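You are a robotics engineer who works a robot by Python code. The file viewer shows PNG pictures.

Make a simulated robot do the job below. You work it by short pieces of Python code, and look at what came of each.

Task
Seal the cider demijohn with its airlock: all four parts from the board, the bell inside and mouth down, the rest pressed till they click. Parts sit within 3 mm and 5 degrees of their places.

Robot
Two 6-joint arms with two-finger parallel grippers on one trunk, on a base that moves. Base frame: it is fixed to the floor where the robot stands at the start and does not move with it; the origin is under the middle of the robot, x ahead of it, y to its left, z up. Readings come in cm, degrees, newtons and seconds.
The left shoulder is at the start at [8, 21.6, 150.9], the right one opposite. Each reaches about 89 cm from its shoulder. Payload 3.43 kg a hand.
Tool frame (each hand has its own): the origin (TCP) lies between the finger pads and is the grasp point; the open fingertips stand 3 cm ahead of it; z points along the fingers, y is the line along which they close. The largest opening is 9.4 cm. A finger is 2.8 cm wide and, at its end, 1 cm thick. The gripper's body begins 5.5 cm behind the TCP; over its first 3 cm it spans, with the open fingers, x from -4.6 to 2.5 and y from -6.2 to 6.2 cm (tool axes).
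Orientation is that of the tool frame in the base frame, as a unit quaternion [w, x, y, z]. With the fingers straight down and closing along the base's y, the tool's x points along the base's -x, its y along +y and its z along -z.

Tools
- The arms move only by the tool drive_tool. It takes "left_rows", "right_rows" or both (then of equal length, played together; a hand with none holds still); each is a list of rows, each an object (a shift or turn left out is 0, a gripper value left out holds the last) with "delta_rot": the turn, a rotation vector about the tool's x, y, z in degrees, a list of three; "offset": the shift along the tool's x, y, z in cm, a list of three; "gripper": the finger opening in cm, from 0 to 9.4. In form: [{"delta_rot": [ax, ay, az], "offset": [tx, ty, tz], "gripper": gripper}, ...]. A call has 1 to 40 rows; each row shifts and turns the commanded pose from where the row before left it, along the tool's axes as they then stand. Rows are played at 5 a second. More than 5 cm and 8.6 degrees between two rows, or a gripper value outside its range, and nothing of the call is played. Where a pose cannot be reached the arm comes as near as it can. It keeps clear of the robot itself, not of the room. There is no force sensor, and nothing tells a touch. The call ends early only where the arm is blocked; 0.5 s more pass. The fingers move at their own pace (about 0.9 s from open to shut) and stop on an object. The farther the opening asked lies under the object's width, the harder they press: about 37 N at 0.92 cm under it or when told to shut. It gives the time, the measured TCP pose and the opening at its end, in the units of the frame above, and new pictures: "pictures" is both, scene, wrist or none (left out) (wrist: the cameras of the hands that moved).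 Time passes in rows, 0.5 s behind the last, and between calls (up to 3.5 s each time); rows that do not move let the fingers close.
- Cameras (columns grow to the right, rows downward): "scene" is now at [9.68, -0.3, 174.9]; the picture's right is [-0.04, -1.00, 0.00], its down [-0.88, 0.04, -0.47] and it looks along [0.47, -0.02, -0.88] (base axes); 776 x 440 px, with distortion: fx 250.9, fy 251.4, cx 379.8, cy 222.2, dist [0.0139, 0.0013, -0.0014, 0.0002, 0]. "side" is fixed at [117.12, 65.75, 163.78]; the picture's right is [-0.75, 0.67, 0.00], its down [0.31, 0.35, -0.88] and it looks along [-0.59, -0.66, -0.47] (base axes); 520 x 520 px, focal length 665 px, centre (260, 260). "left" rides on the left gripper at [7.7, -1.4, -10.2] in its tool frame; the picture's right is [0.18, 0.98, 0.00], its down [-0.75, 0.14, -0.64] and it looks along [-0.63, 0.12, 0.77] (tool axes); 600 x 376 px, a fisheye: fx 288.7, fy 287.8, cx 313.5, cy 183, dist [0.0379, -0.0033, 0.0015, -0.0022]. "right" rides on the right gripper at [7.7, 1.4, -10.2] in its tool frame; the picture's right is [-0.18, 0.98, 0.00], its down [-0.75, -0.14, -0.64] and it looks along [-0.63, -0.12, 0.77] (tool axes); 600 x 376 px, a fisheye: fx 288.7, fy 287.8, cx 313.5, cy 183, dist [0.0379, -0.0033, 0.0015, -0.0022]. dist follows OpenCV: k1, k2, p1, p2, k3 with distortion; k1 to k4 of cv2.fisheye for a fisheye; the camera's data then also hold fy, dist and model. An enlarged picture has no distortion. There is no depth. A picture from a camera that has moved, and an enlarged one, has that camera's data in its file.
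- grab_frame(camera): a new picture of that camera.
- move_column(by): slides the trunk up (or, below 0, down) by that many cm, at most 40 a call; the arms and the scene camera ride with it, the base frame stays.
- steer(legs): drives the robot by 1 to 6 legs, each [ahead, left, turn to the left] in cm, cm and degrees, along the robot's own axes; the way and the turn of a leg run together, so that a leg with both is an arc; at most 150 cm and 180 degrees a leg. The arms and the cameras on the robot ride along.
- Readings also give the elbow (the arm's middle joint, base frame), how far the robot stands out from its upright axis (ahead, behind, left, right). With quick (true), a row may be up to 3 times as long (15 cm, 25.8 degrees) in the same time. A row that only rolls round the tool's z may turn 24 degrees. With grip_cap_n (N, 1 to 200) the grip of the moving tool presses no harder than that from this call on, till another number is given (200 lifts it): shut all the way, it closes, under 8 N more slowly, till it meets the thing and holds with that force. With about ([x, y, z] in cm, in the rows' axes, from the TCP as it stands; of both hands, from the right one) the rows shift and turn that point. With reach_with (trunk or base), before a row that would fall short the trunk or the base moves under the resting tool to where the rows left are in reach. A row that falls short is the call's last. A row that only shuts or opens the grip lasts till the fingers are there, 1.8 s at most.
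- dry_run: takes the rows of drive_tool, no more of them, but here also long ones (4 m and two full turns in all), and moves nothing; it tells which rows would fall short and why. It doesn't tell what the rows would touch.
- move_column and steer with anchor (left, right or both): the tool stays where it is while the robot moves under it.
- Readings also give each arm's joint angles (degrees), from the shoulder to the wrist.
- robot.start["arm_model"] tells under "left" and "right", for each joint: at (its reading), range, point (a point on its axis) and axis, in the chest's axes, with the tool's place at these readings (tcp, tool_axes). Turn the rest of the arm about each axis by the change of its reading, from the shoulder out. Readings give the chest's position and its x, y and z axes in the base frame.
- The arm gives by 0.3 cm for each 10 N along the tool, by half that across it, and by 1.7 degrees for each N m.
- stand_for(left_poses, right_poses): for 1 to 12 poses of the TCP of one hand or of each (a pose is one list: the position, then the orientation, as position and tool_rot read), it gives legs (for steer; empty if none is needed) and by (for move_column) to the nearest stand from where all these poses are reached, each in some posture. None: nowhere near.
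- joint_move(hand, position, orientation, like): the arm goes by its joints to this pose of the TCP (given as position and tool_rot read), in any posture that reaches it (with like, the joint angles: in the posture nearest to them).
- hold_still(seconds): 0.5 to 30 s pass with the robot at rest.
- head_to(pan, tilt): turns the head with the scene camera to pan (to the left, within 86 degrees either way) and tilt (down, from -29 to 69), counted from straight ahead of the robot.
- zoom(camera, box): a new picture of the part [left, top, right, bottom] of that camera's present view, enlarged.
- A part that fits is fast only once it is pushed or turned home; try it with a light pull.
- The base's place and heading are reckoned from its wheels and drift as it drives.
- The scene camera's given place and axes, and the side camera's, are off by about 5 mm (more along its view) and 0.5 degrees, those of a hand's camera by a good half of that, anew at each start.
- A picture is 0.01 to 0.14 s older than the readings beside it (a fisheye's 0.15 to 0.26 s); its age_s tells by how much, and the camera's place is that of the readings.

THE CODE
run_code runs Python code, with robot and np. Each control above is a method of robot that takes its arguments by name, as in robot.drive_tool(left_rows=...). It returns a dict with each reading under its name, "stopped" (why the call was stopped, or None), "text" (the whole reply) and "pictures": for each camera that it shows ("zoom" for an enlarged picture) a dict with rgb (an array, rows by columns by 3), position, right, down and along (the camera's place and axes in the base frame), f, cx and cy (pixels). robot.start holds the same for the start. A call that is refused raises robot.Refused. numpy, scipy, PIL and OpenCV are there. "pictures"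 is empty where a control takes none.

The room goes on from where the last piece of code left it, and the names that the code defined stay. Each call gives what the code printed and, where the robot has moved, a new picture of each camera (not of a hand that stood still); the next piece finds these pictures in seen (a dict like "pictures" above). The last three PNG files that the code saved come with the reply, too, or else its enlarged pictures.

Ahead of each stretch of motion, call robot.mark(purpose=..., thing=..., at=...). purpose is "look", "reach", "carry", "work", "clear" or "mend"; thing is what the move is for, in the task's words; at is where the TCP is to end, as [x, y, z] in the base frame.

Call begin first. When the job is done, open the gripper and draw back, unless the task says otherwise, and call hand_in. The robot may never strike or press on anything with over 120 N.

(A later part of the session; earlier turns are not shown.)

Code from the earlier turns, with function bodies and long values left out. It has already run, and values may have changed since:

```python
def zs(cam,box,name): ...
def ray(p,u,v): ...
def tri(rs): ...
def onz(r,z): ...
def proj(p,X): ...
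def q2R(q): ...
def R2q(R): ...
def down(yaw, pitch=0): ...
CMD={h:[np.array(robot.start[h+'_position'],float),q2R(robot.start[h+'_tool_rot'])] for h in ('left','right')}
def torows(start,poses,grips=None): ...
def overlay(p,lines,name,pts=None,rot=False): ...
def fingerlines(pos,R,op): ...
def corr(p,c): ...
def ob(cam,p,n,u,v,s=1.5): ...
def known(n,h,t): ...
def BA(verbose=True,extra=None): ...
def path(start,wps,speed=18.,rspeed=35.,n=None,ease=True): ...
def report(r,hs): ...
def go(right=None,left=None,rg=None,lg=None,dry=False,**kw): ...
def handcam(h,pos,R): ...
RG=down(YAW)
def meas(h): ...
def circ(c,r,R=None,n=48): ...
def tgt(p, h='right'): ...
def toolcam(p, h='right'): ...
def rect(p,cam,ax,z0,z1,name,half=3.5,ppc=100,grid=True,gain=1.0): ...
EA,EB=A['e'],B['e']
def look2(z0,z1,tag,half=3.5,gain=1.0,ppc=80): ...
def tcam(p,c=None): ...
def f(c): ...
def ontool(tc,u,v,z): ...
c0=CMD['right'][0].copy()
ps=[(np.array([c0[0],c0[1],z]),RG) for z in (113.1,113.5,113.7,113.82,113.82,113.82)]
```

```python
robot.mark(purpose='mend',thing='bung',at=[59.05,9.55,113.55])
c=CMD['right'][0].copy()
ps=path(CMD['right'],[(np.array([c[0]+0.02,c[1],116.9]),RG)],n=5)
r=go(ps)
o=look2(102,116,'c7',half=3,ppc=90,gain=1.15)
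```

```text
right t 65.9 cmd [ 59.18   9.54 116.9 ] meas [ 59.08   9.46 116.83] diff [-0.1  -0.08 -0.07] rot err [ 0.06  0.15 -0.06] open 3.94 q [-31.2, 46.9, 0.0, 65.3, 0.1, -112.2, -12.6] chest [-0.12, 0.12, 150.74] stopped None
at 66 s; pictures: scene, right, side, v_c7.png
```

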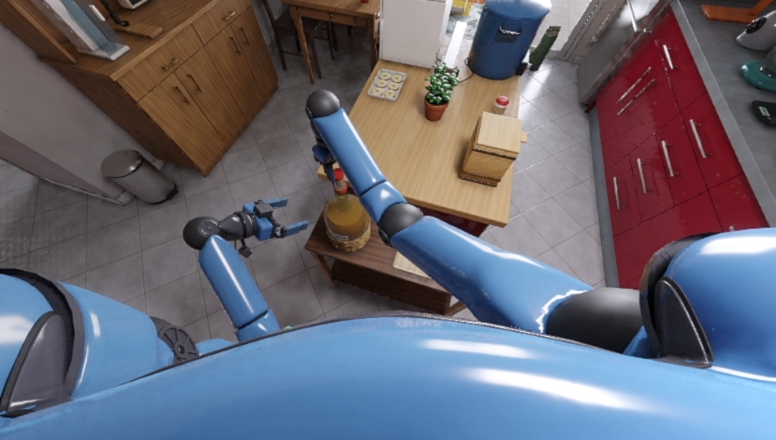

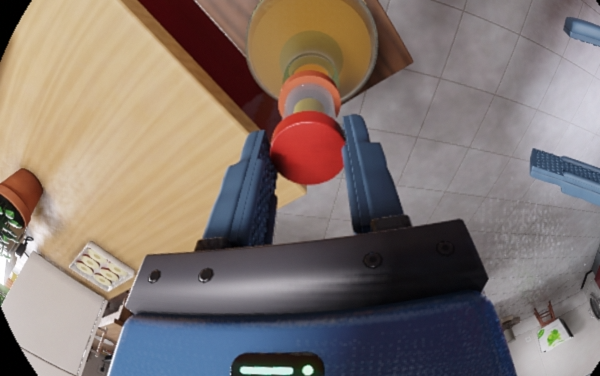

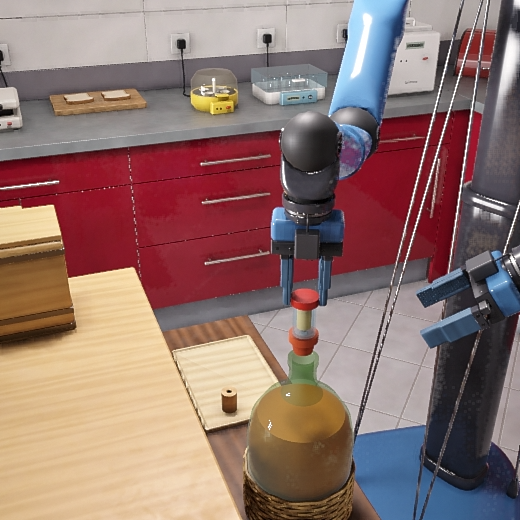

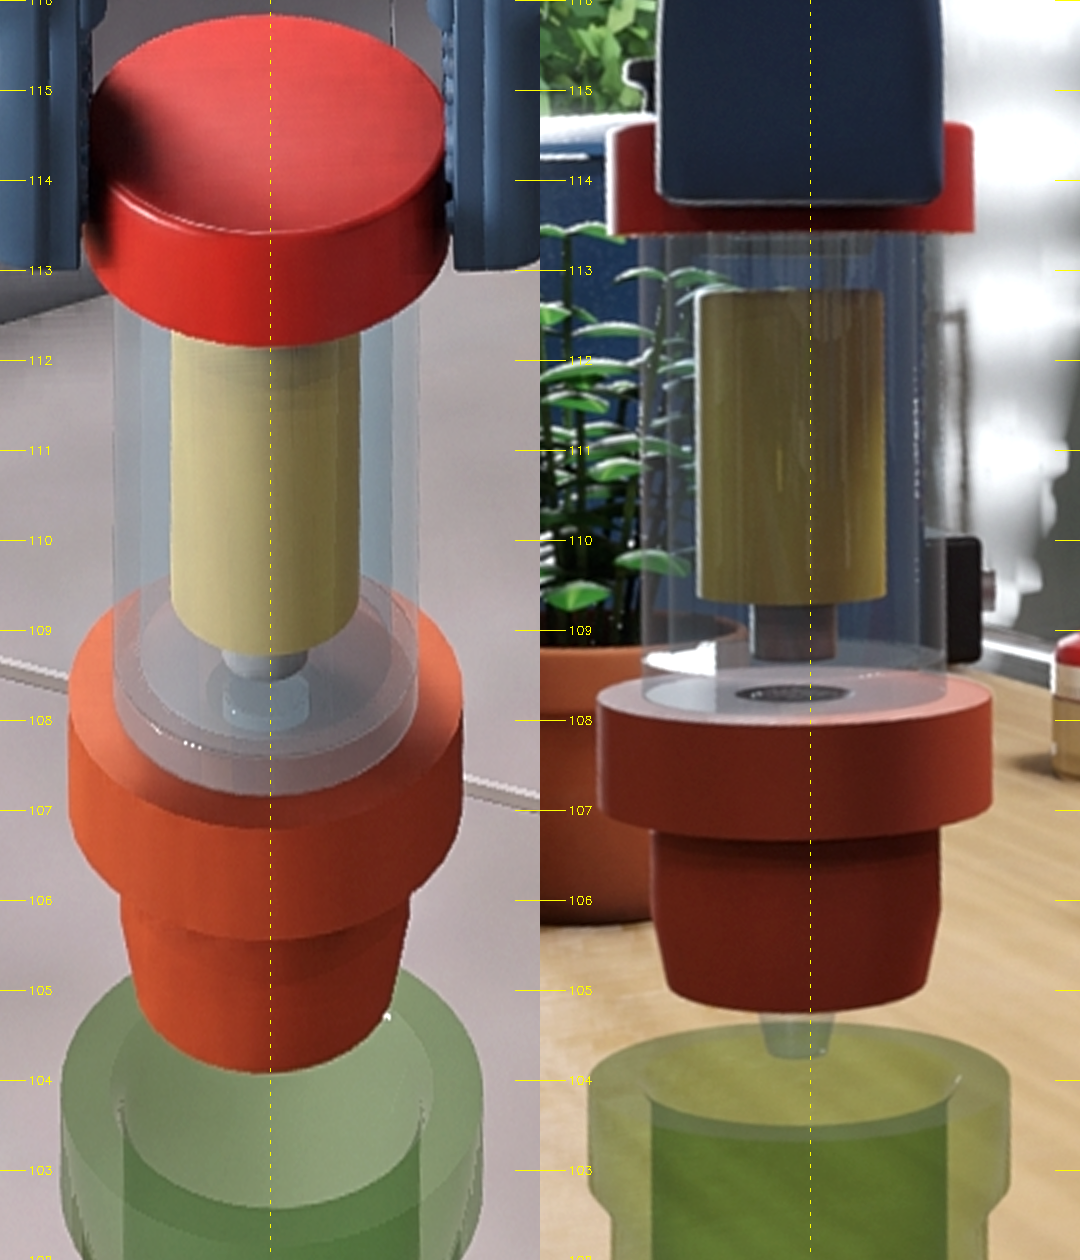

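```python
c=CMD['right'][0]+0.04*EA+0.04*EB
ps=path(CMD['right'],[(np.array([c[0],c[1],113.85]),RG)],n=6)
r=go(ps)
o=look2(101,114,'c8',half=3,ppc=95,gain=1.15)
```

```text
right t 67.6 cmd [ 59.12   9.54 113.85] meas [ 58.87   9.58 113.86] diff [-0.25  0.04  0.01] rot err [ 0.11  0.04 -0.06] open 3.94 q [-31.4, 45.1, 0.0, 63.3, 0.0, -108.3, -12.5] chest [-0.1, 0.12, 150.74] stopped None
at 68 s; pictures: scene, right, side, v_c8.png
```

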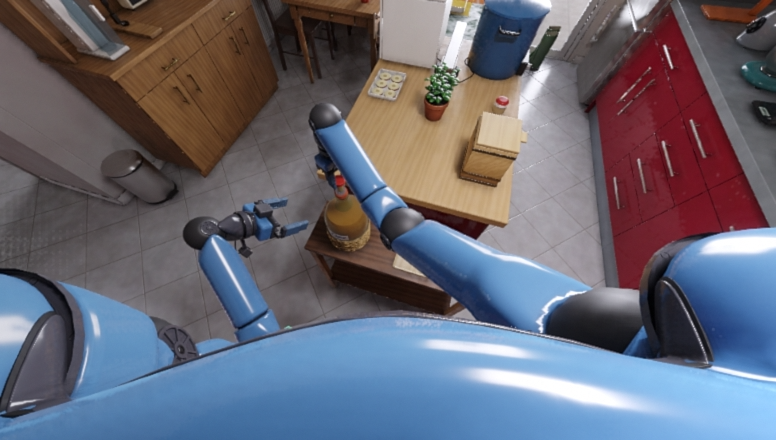

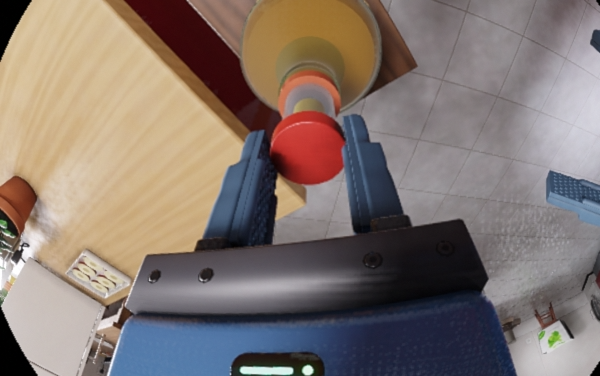

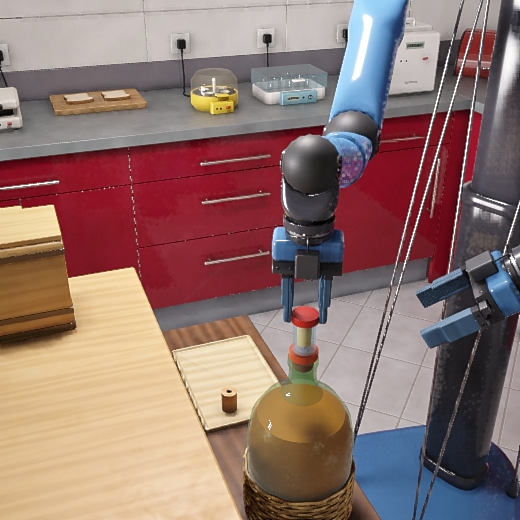

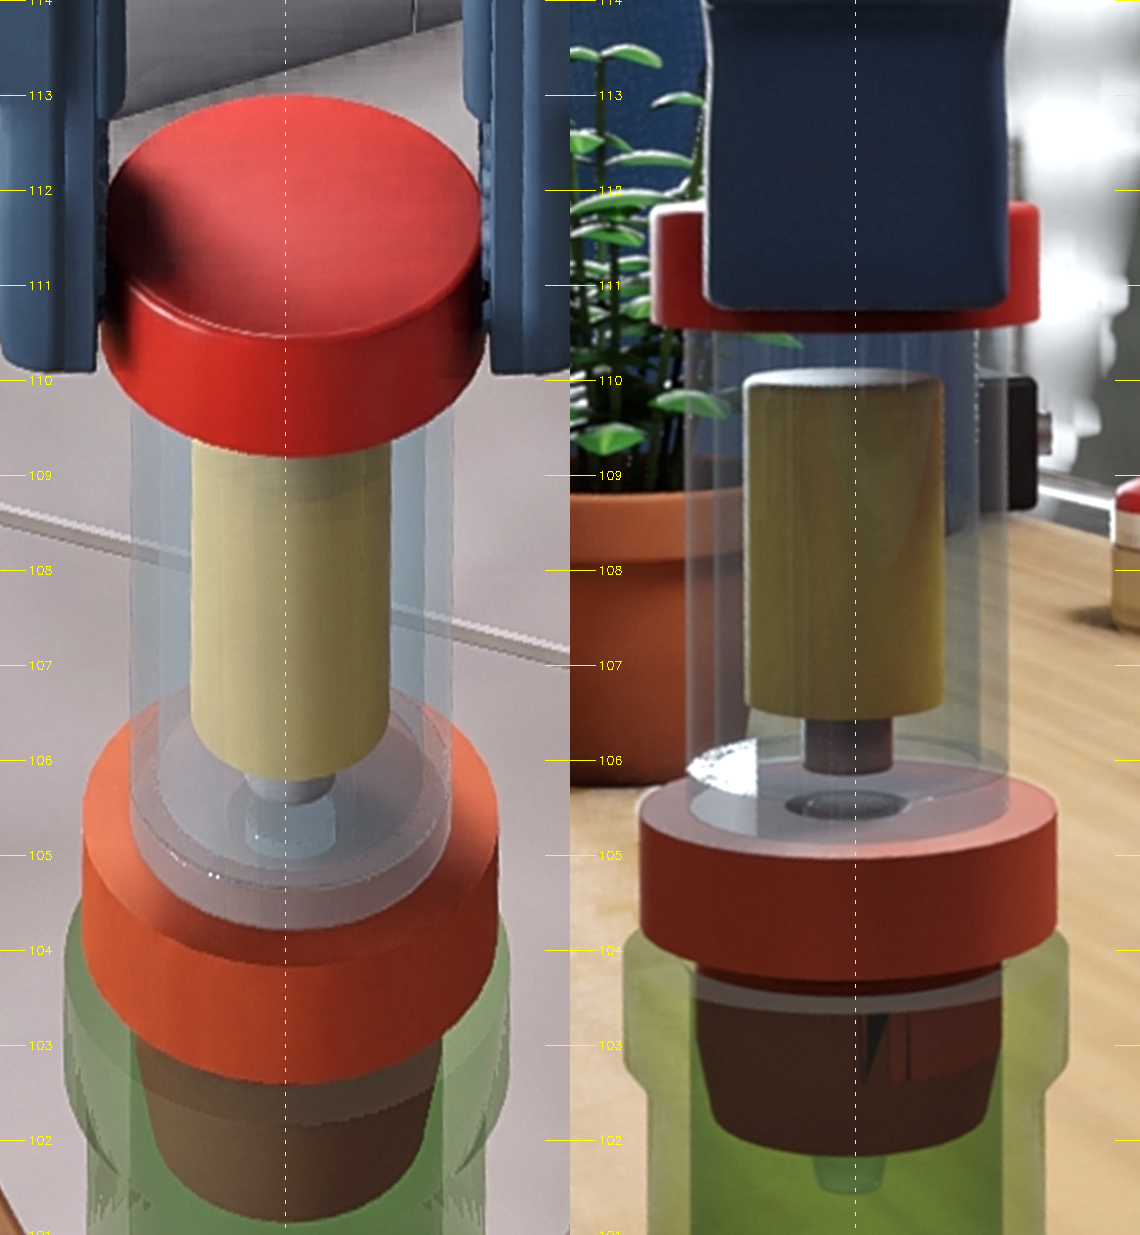

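```python
robot.mark(purpose='work',thing='bung',at=[59.05,9.55,113.5])
c0=CMD['right'][0]-0.03*EA-0.02*EB
ps=[(np.array([c0[0],c0[1],z]),RG) for z in (113.55,113.25,112.95,112.7,112.7,112.7)]
r=go(ps)
o=look2(101,114,'c9',half=3,ppc=95,gain=1.15)
```

```text
right t 68.9 cmd [ 59.16   9.53 112.7 ] meas [ 59.09   9.53 113.53] diff [-0.07 -0.    0.83] rot err [ 0.23 -0.28 -0.1 ] open 3.94 q [-31.3, 45.3, 0.0, 62.0, 0.1, -107.1, -12.6] chest [-0.17, -0.06, 150.84] stopped None
at 69 s; pictures: scene, side, v_c9.png
```

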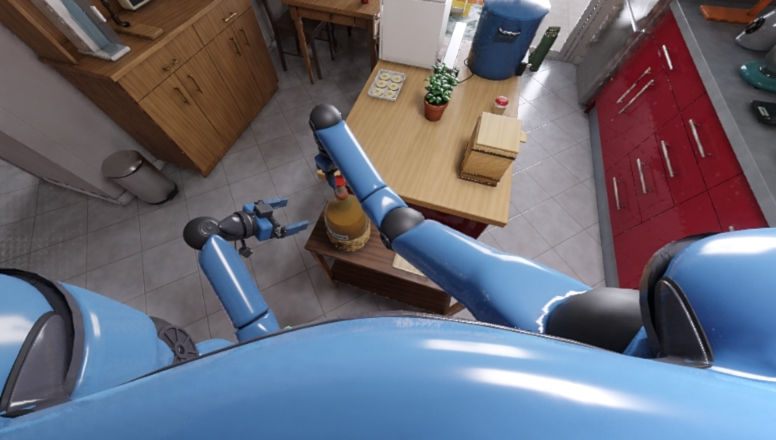

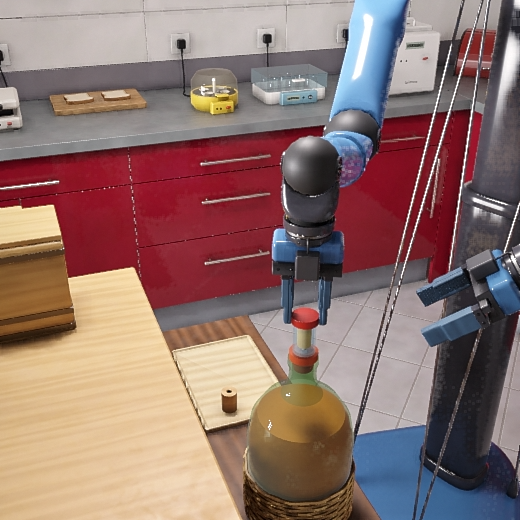

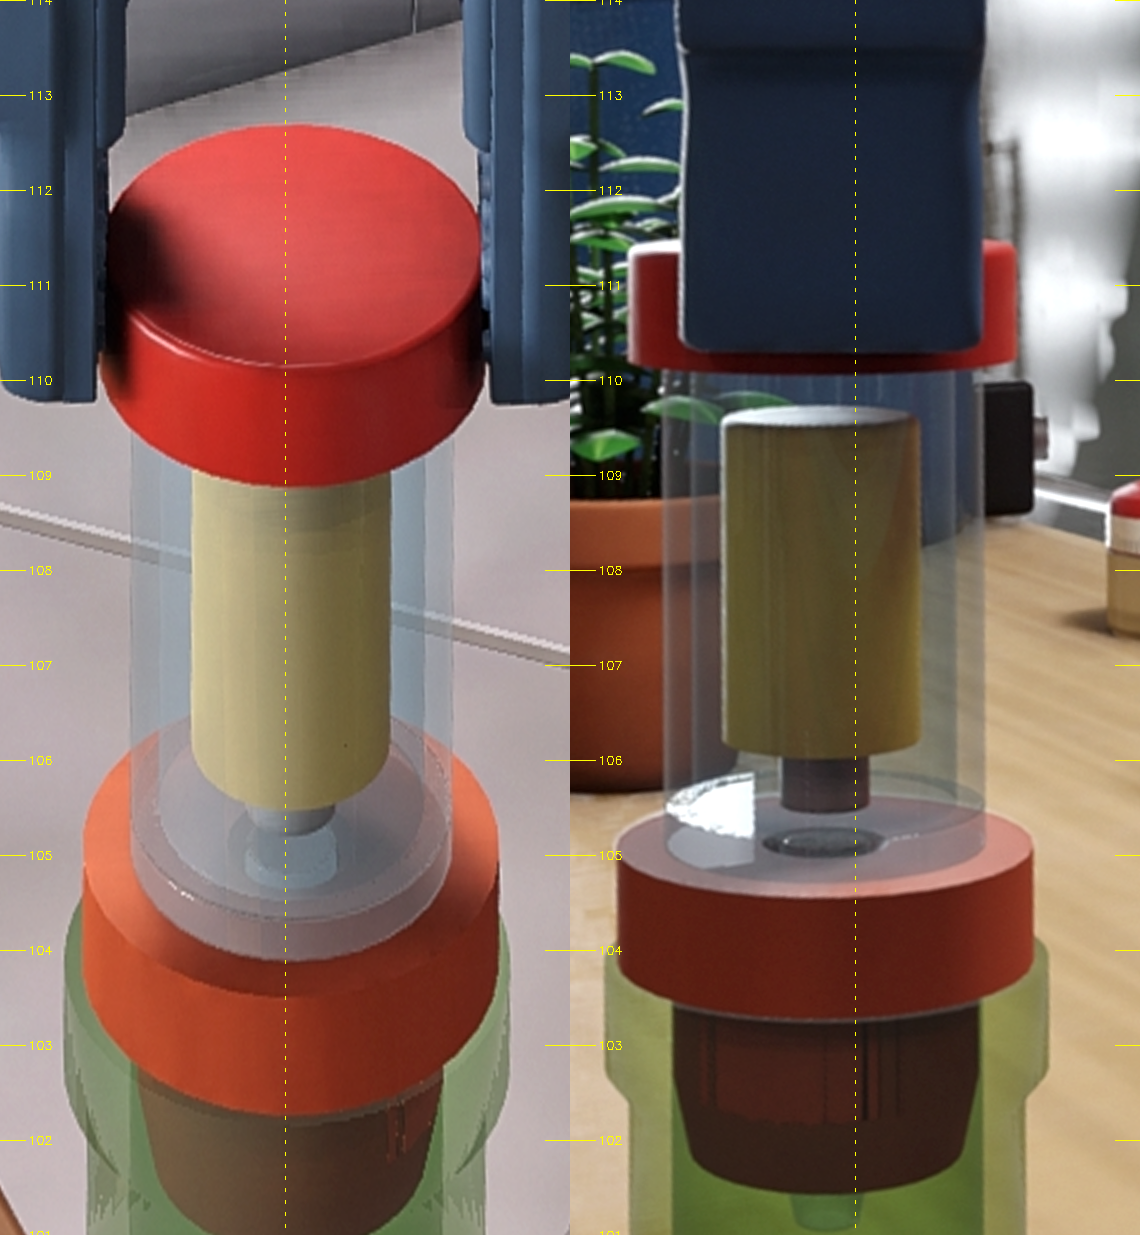

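```python
c0=c0-0.03*EA
ps=[(np.array([c0[0],c0[1],z]),RG) for z in (112.5,112.3,112.15,112.15,112.15)]
r=go(ps)
o=look2(101,114,'c10',half=3,ppc=95,gain=1.15)
```

```text
right t 70.0 cmd [ 59.18   9.51 112.15] meas [ 59.08   9.52 113.52] diff [-0.1   0.01  1.37] rot err [ 0.58 -0.51 -0.06] open 3.94 q [-31.2, 45.2, 0.0, 62.2, 0.2, -106.8, -12.6] chest [-0.4, 0.01, 150.76] stopped None
at 70 s; pictures: scene, side, v_c10.png
```

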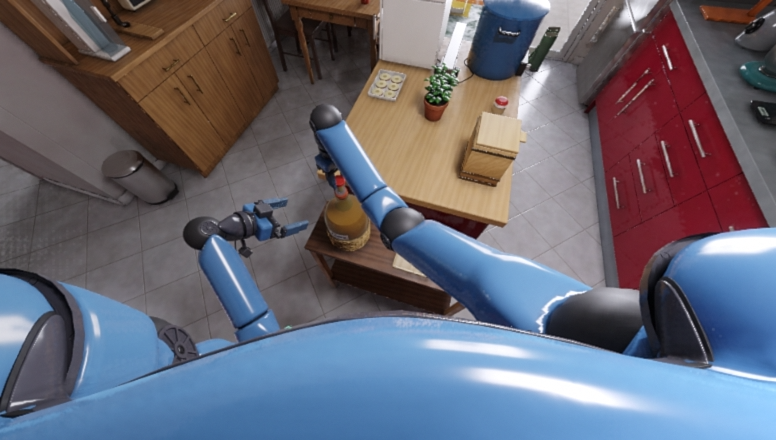

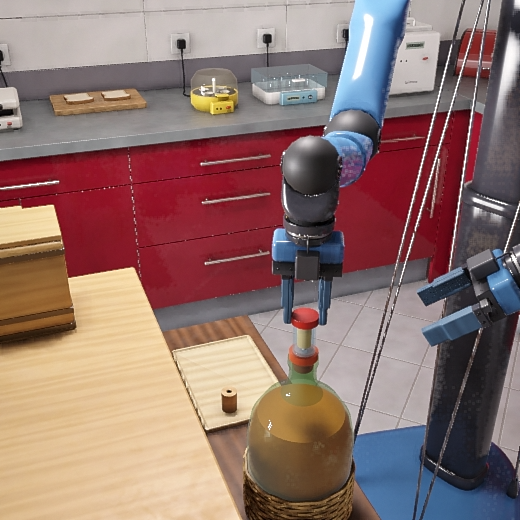

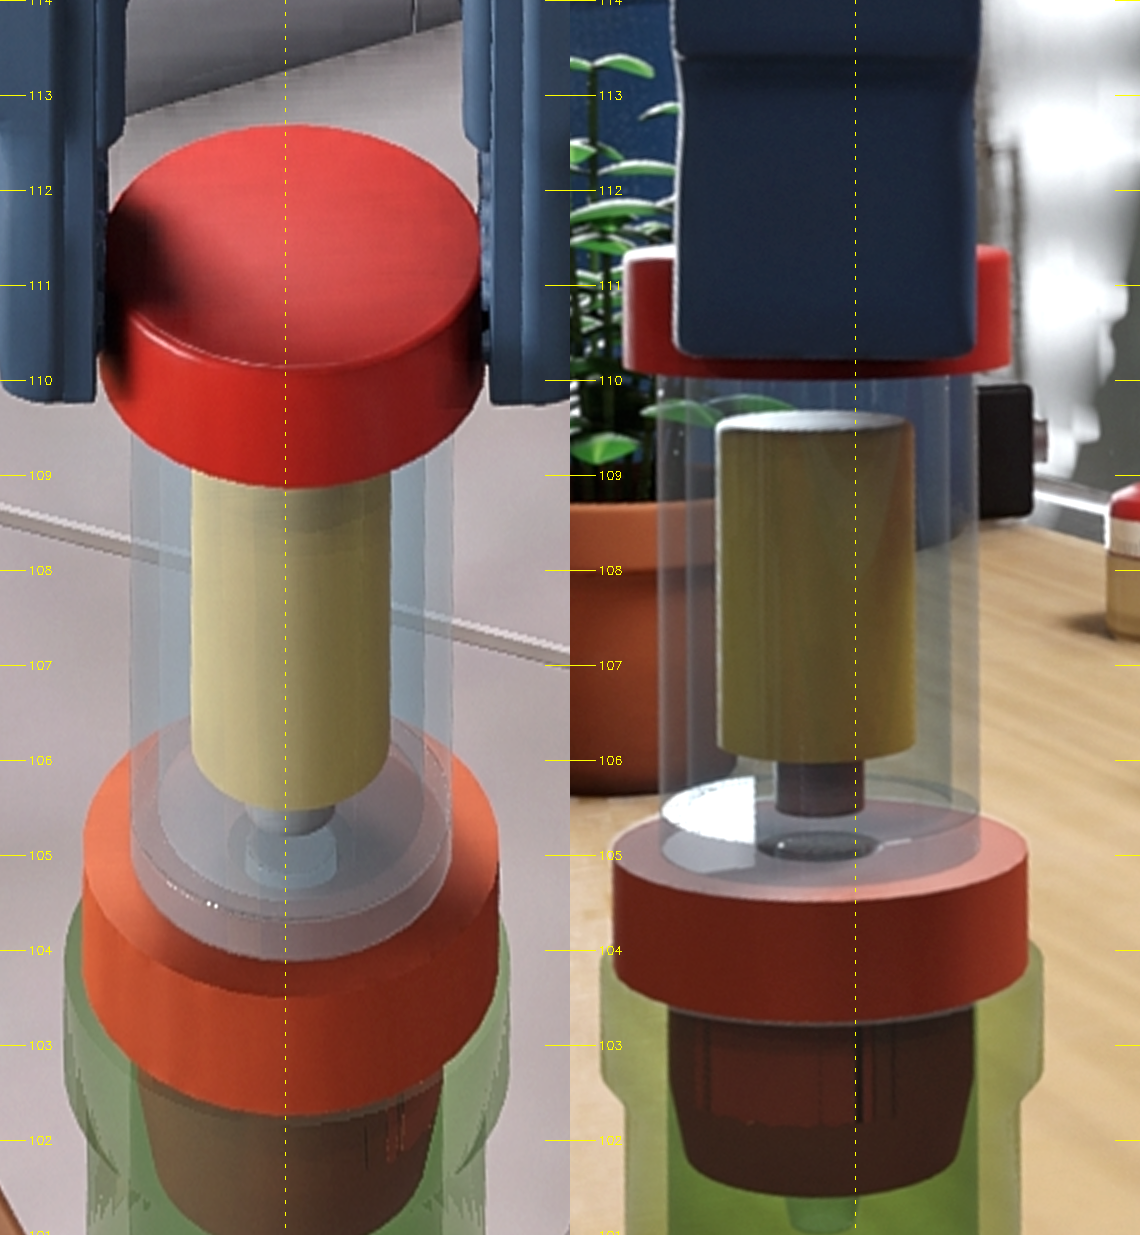

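```python
ps=[(np.array([c0[0]-0.02,c0[1]+0.02,z]),RG) for z in (112.6,113.1,113.5,113.7,113.82,113.82,113.82)]
r=go(ps)
o=look2(101,114,'c11',half=3,ppc=95,gain=1.15)
```

```text
right t 71.5 cmd [ 59.16   9.53 113.82] meas [ 59.14   9.53 113.76] diff [-0.02  0.   -0.06] rot err [ 0.   0.  -0.1] open 3.94 q [-31.3, 45.4, 0.0, 62.6, 0.1, -108.0, -12.6] chest [-0.01, 0.09, 150.78] stopped None
at 72 s; pictures: scene, left, side, v_c11.png
```

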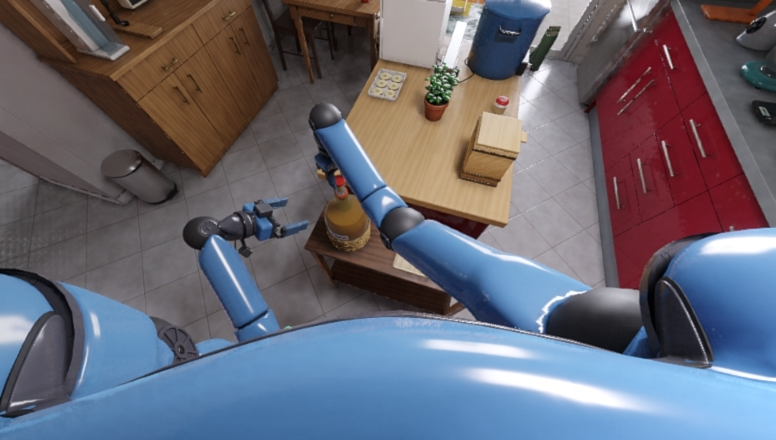

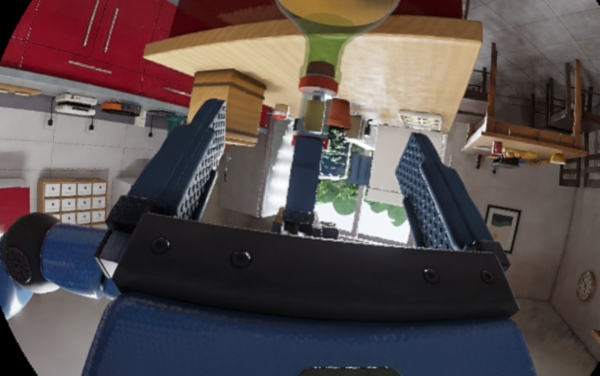

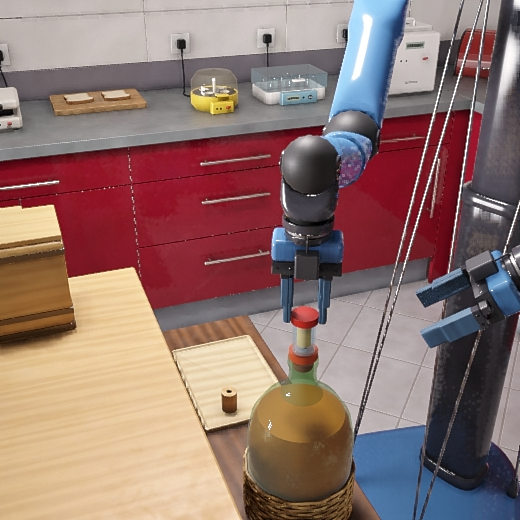

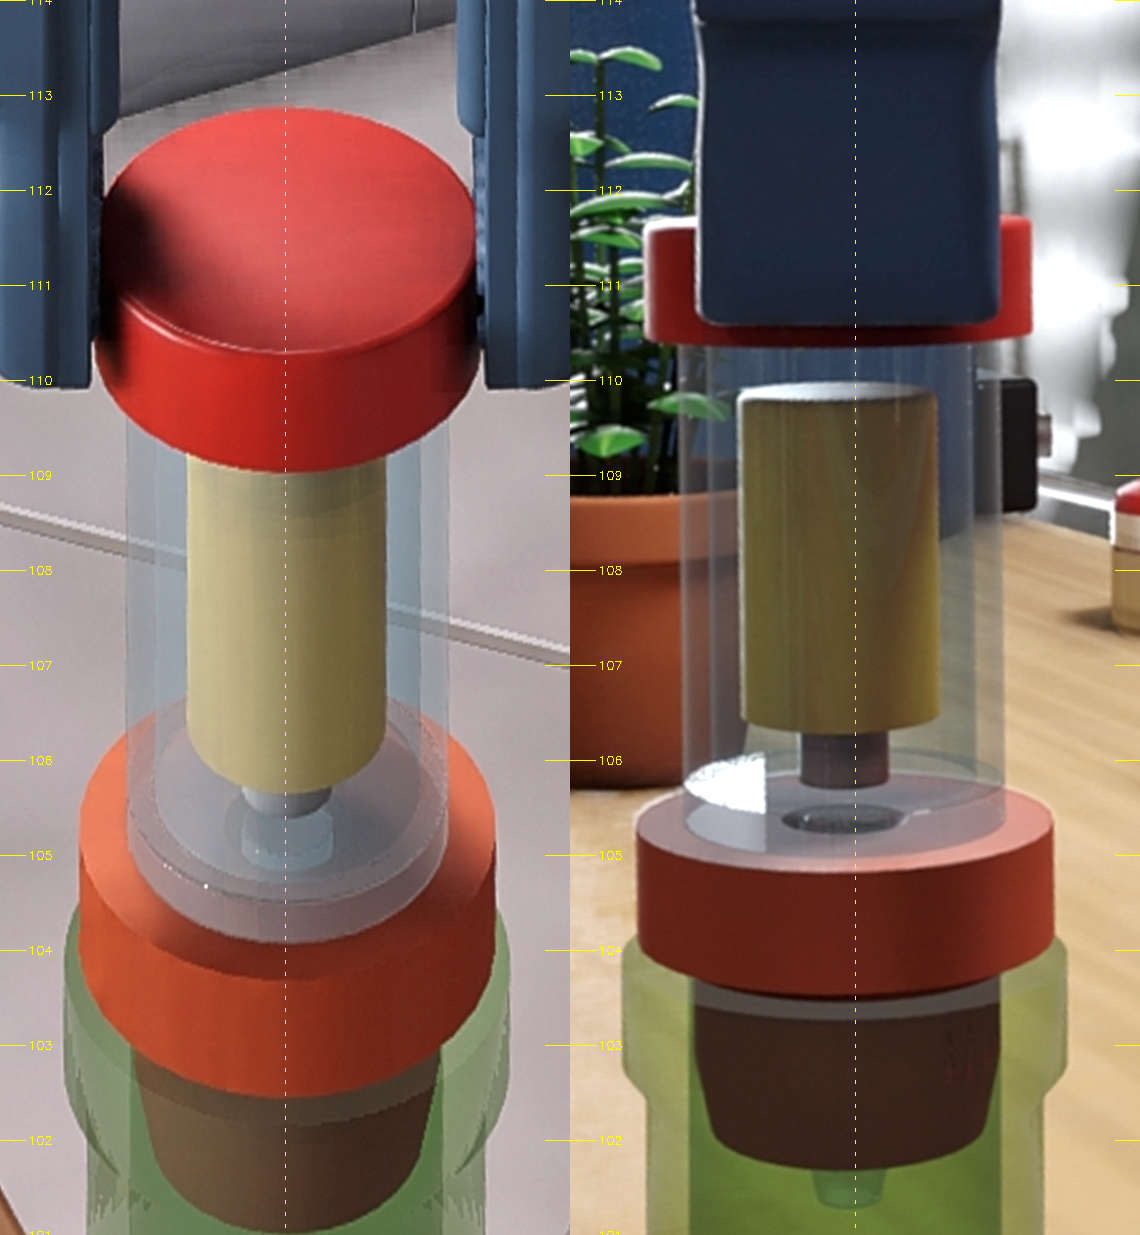

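```python
robot.mark(purpose='mend',thing='bung',at=[59.1,9.55,107.35])
c=CMD['right'][0].copy();c[2]=113.66
r=go([(c,RG),(c,RG)],rg=[None,6.0])
if r['right_opening']>5.7:
    t=np.array([c[0]+0.05,c[1]+0.05,107.45])
    r=go(path(CMD['right'],[(t,RG)],speed=7))
o=look2(101,115,'d1',half=3.8,ppc=80,gain=1.15)
```

```text
right t 72.4 cmd [ 59.16   9.53 113.66] meas [ 58.98   9.5  113.55] diff [-0.18 -0.03 -0.11] rot err [ 0.   0.  -0.1] open 6.04 q [-31.4, 45.2, 0.0, 62.6, 0.1, -107.9, -12.5] chest [-0.01, 0.11, 150.78] stopped None
right t 73.9 cmd [ 59.21   9.58 107.45] meas [ 59.03   9.61 107.36] diff [-0.18  0.03 -0.09] rot err [ 0.   0.  -0.1] open 6.04 q [-31.4, 43.8, 0.0, 53.9, 0.1, -97.9, -12.5] chest [-0.02, 0.09, 150.78] stopped None
at 74 s; pictures: scene, right, side, v_d1.png
```

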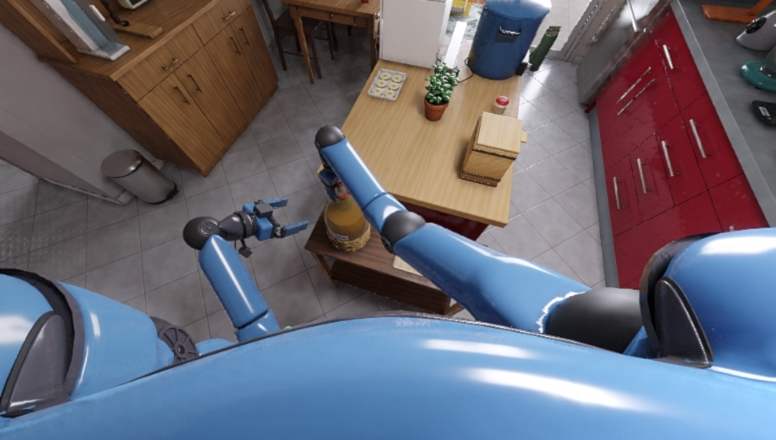

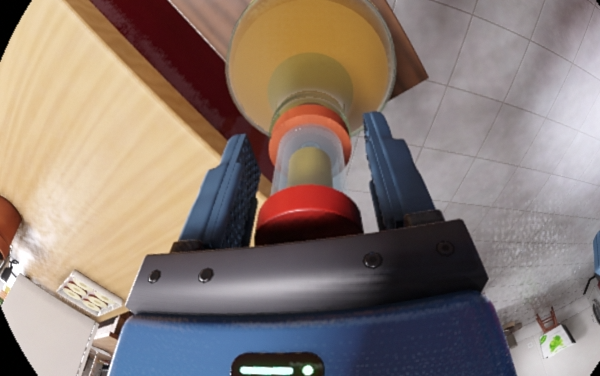

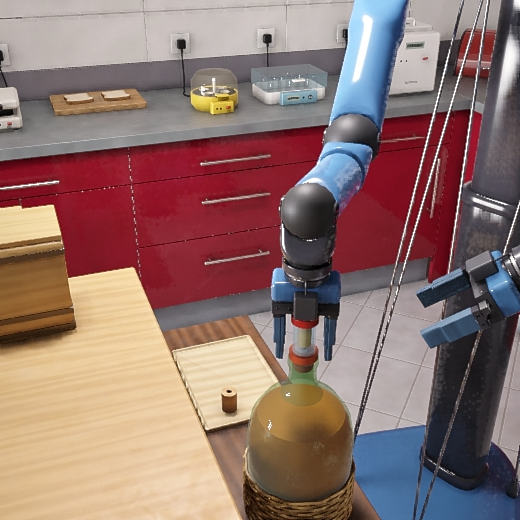

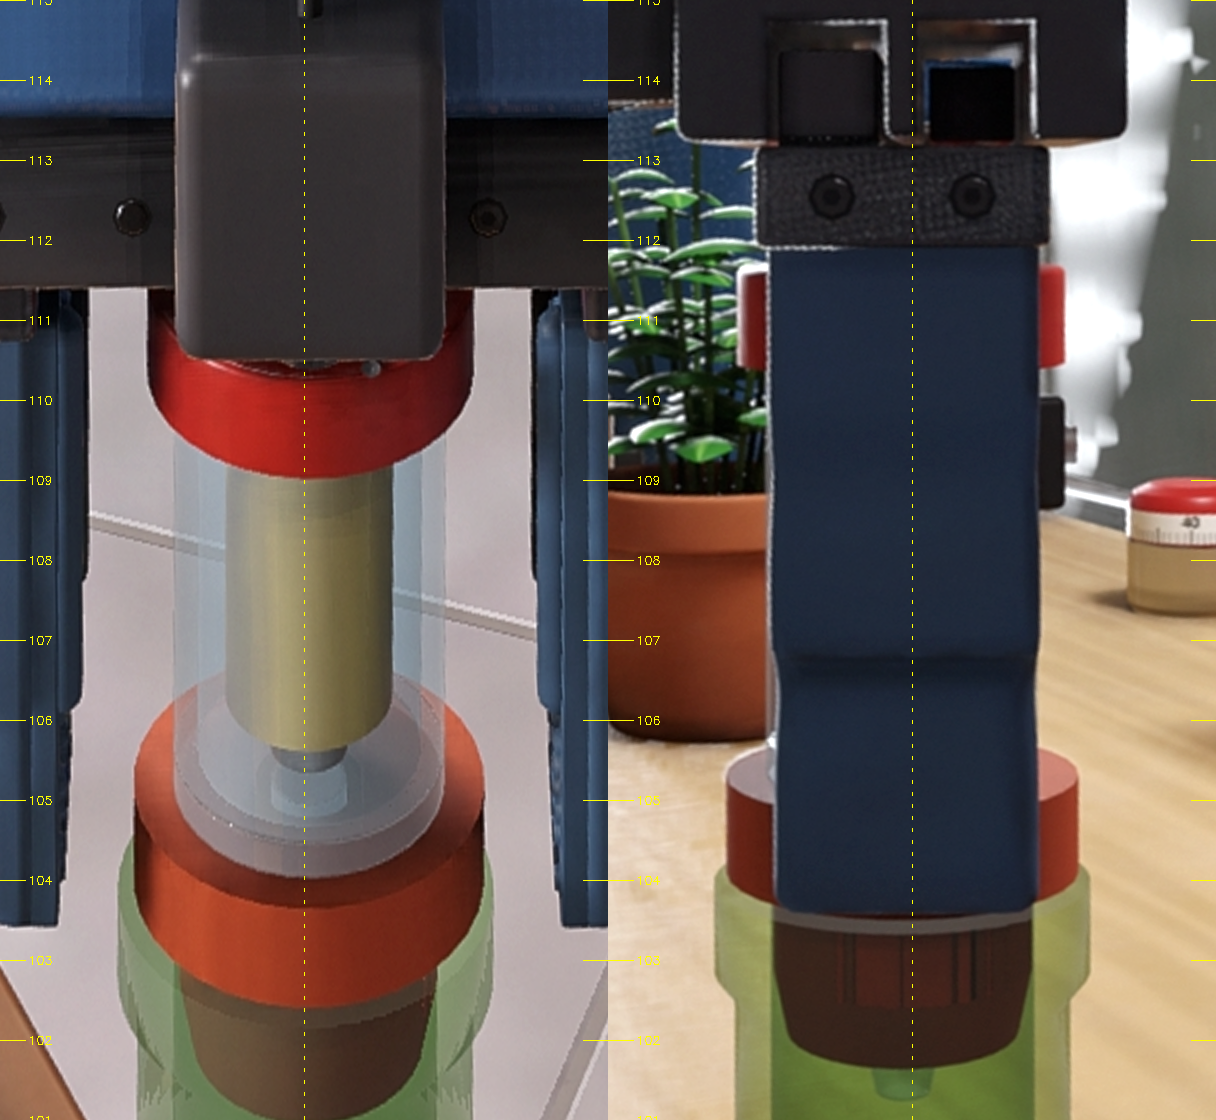

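```python
c=CMD['right'][0].copy()
r=go([(c,RG)],rg=[0.0])
if 4.1<r['right_opening']<4.45:
    r=go(path(CMD['right'],[(c+[0,0,5.5],RG)],speed=7))
o=look2(102,117,'d2',half=3.4,ppc=80,gain=1.15)
```

```text
right t 75.2 cmd [ 59.21   9.58 107.45] meas [ 59.06   9.62 107.39] diff [-0.15  0.04 -0.06] rot err [ 0.   0.  -0.1] open 4.27 q [-31.4, 43.9, 0.0, 53.9, 0.0, -97.9, -12.5] chest [-0.0, 0.08, 150.78] stopped None
right t 76.8 cmd [ 59.21   9.58 112.95] meas [ 59.     9.49 112.88] diff [-0.21 -0.09 -0.07] rot err [ 0.   0.  -0.1] open 4.27 q [-31.3, 45.1, 0.0, 61.7, 0.1, -106.9, -12.5] chest [-0.03, 0.09, 150.78] stopped None
at 77 s; pictures: scene, right, side, v_d2.png
```

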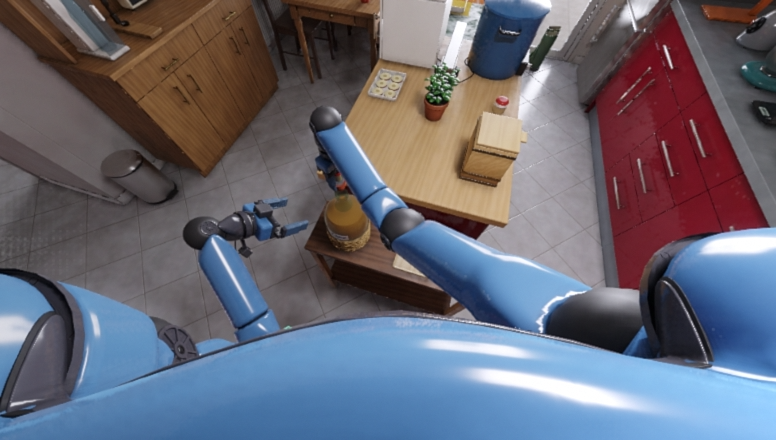

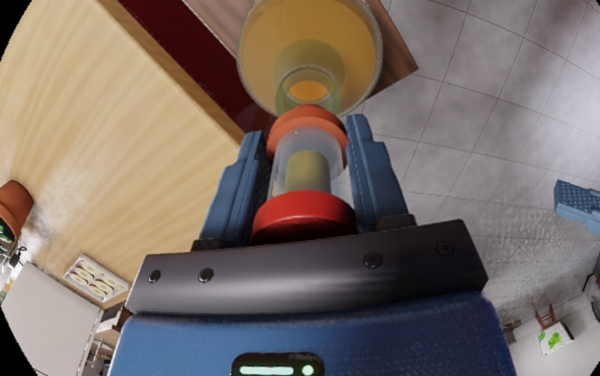

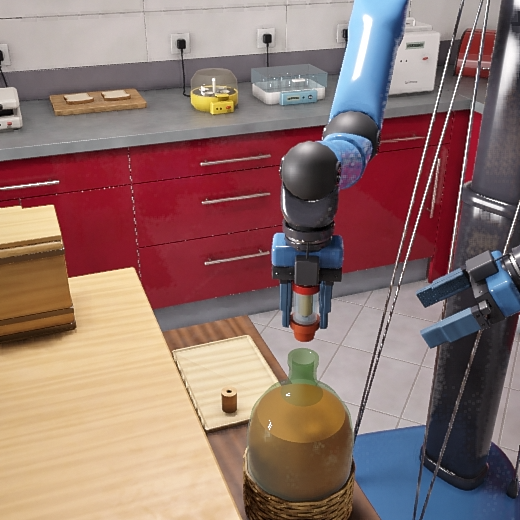

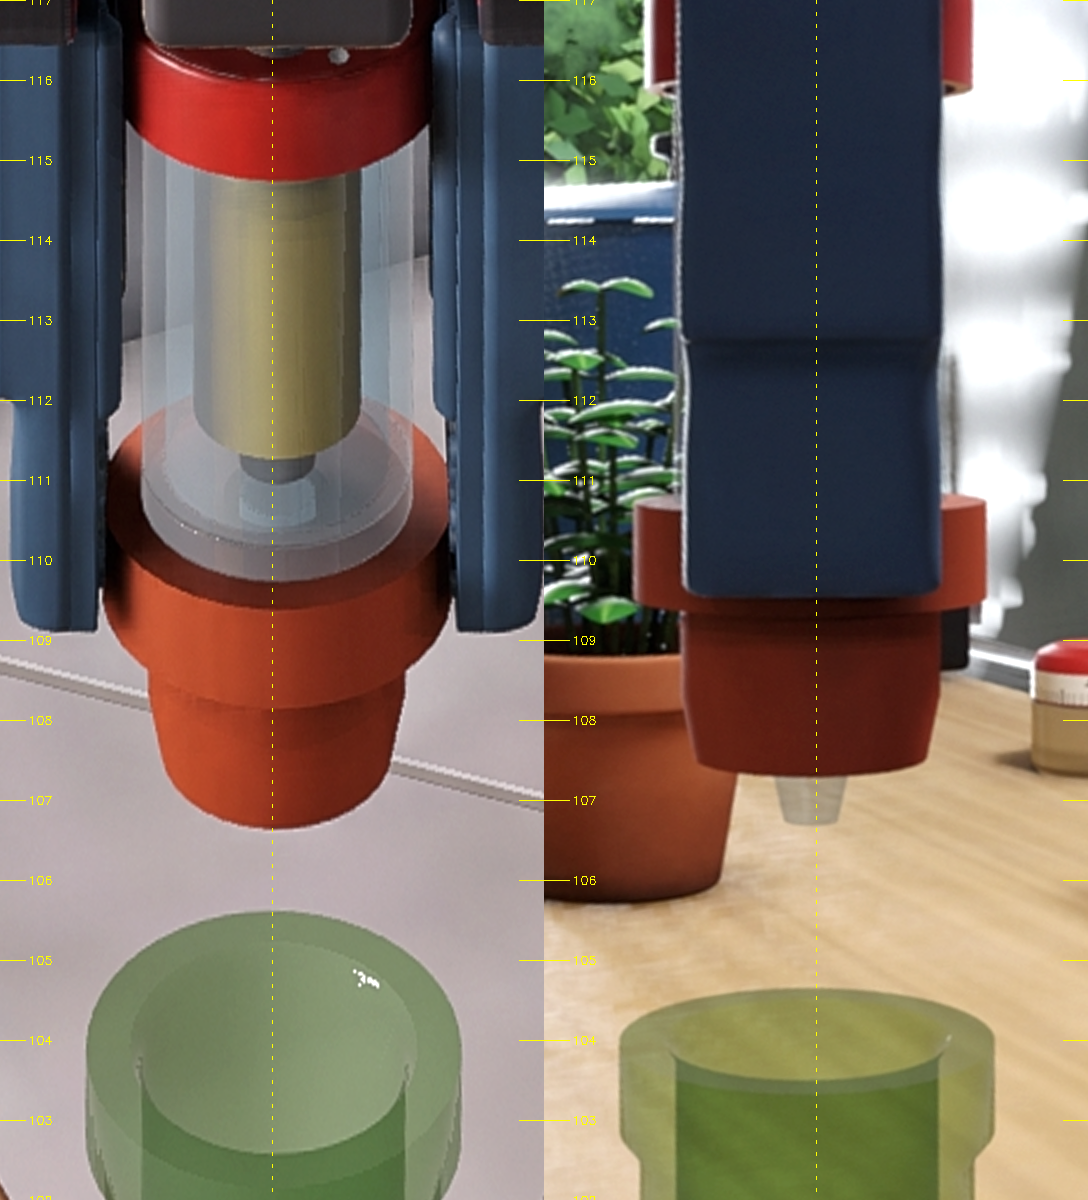

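```python
robot.mark(purpose='work',thing='bung',at=[59.1,9.55,107.25])
c0=CMD['right'][0]-0.04*EA-0.04*EB
ps=[(np.array([c0[0],c0[1],z]),RG) for z in (112.6,111.7,110.6,109.6,108.8,108.2,107.75,107.4,107.1,106.85,106.6,106.4,106.4,106.4)]
r=go(ps)
o=look2(101,109,'d3',half=3.4,ppc=100,gain=1.15)
```

```text
right t 79.7 cmd [ 59.27   9.58 106.4 ] meas [ 59.02   9.56 107.31] diff [-0.25 -0.02  0.91] rot err [ 0.15 -0.06 -0.1 ] open 4.27 q [-31.2, 44.3, 0.0, 52.7, 0.2, -97.0, -12.7] chest [-0.31, -0.0, 150.85] stopped None
at 80 s; pictures: scene, right, side, v_d3.png
```

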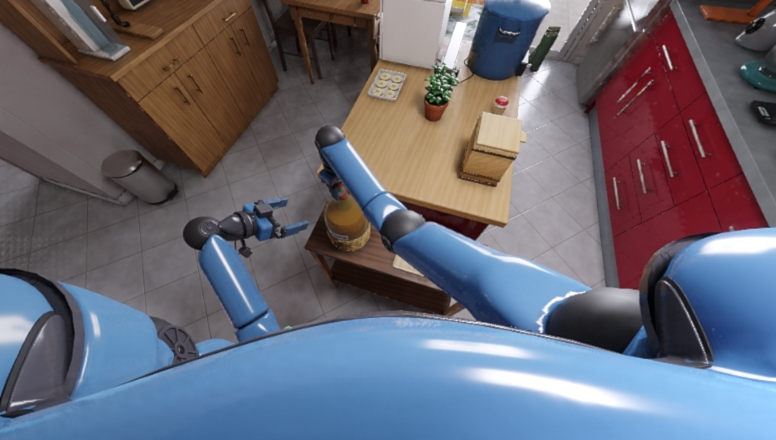

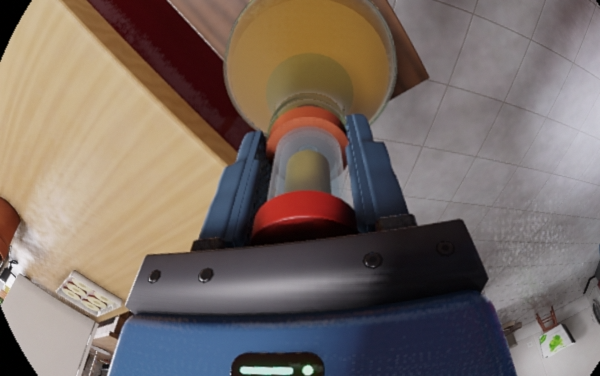

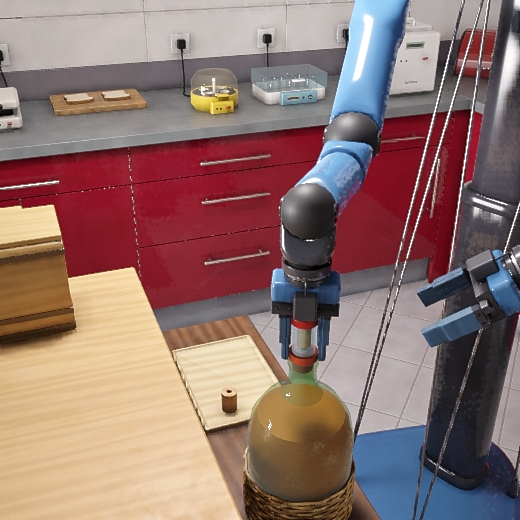

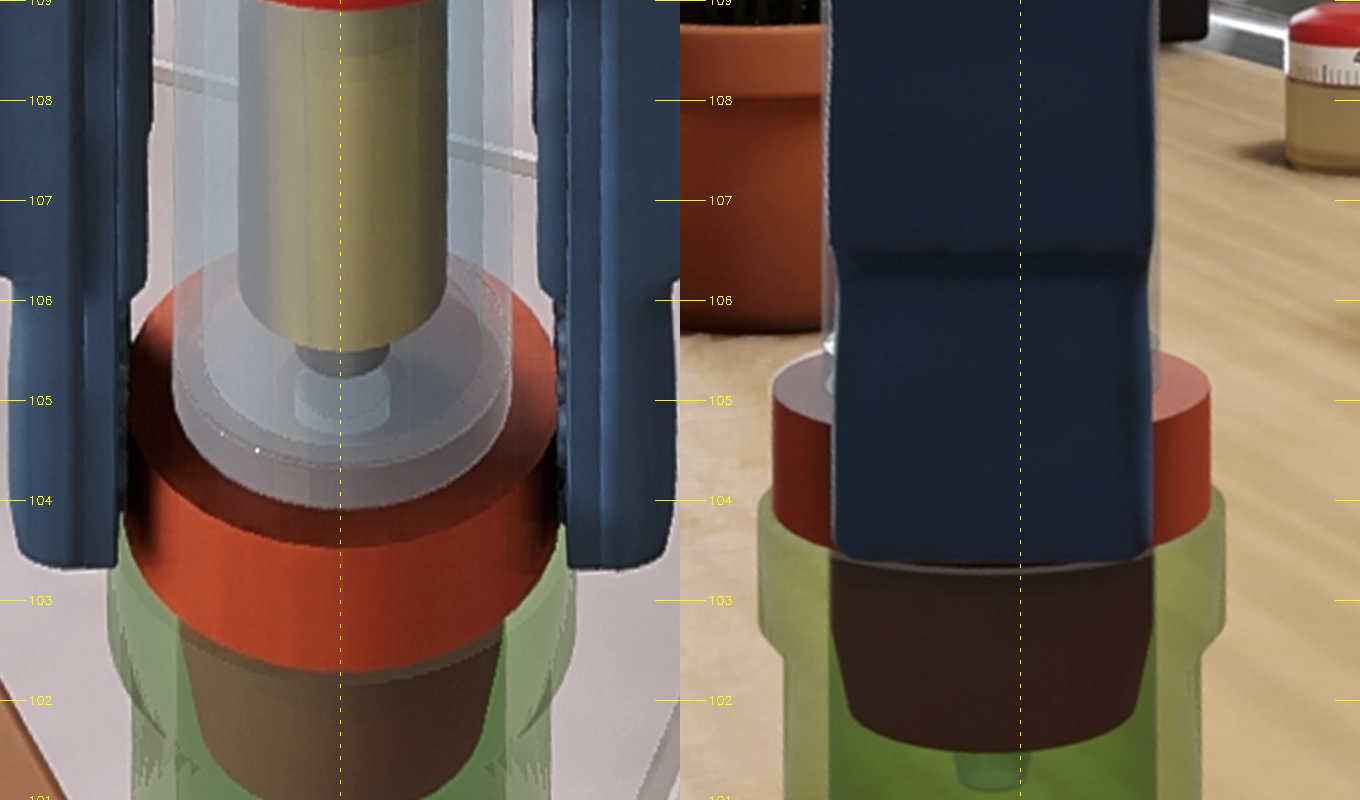

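```python
ps=[(np.array([c0[0]-0.03,c0[1],z]),RG) for z in (106.8,107.2,107.45,107.6,107.6,107.6)]
r=go(ps)
o=look2(101,109,'d4',half=3.4,ppc=100,gain=1.15)
```

```text
right t 81.0 cmd [ 59.24   9.58 107.6 ] meas [ 59.03   9.56 107.32] diff [-0.21 -0.02 -0.28] rot err [ 0.   0.  -0.1] open 4.27 q [-31.3, 43.8, 0.0, 53.9, 0.1, -97.8, -12.5] chest [0.03, 0.06, 150.88] stopped None
at 81 s; pictures: scene, side, v_d4.png
```

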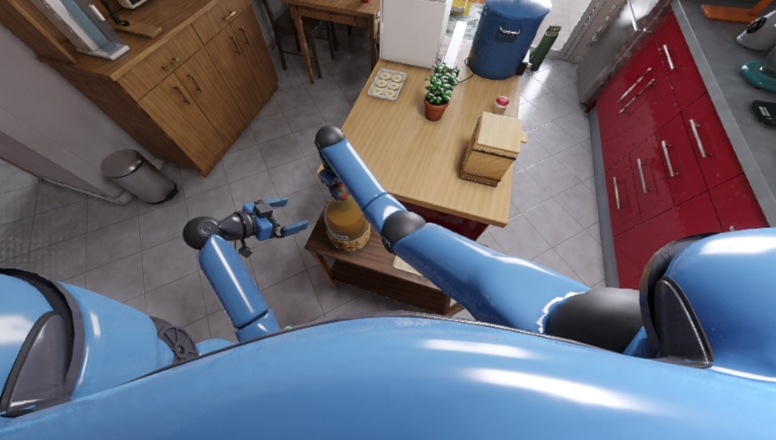

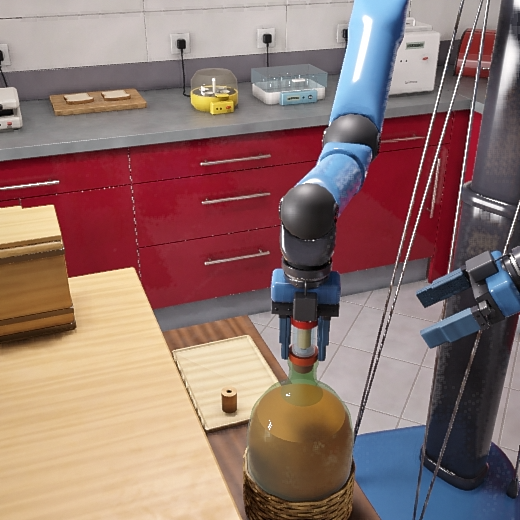

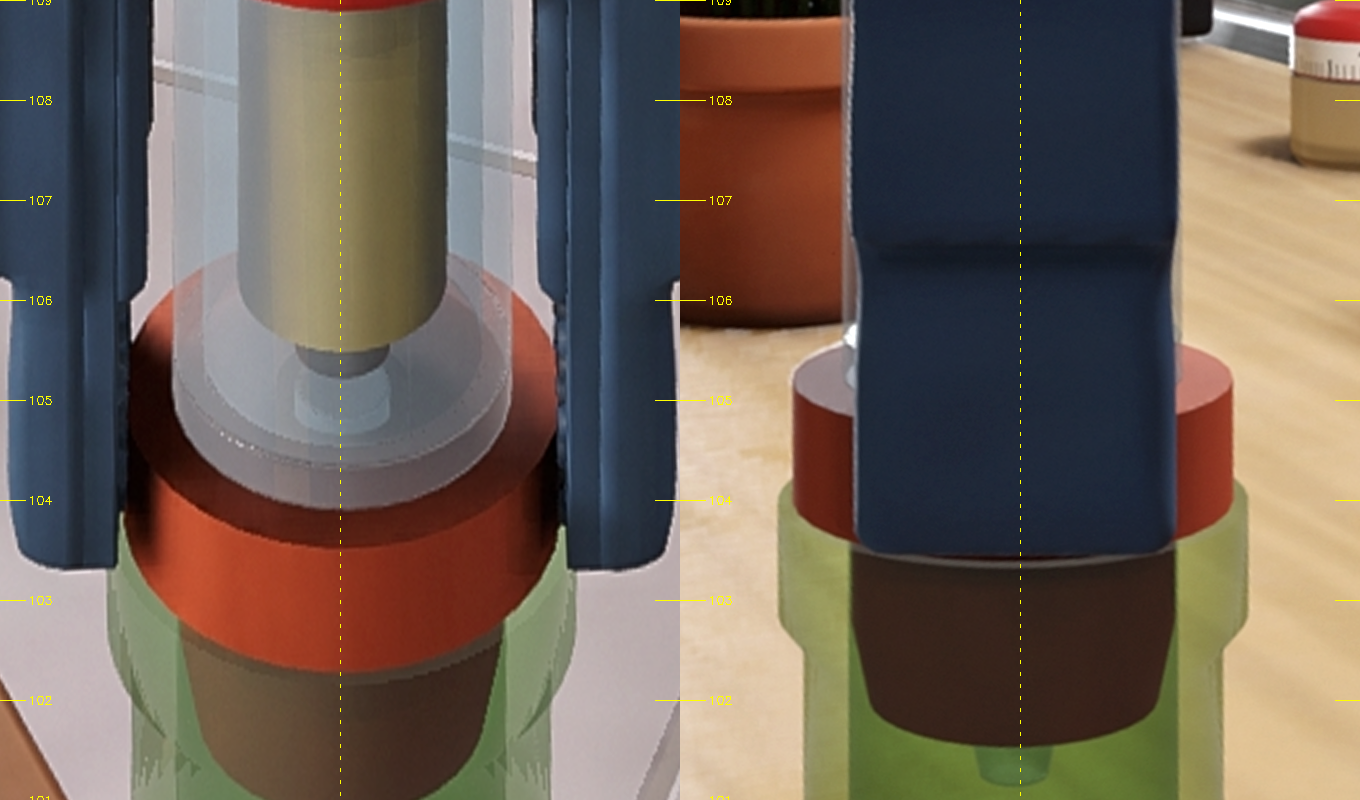

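```python
c=CMD['right'][0].copy();c[2]=107.35
robot.mark(purpose='clear',thing='airlock',at=[54.5,-8.0,110.0])
r=go([(c,RG),(c,RG)],rg=[None,8.0])
o=look2(101,113,'d5',half=3.4,ppc=90,gain=1.15)
```

```text
right t 81.9 cmd [ 59.24   9.58 107.35] meas [ 59.12   9.66 107.22] diff [-0.12  0.08 -0.13] rot err [ 0.   0.  -0.1] open 7.98 q [-31.3, 44.1, 0.0, 53.4, 0.1, -97.5, -12.6] chest [0.03, 0.06, 150.89] stopped None
at 82 s; pictures: scene, right, side, v_d5.png
```

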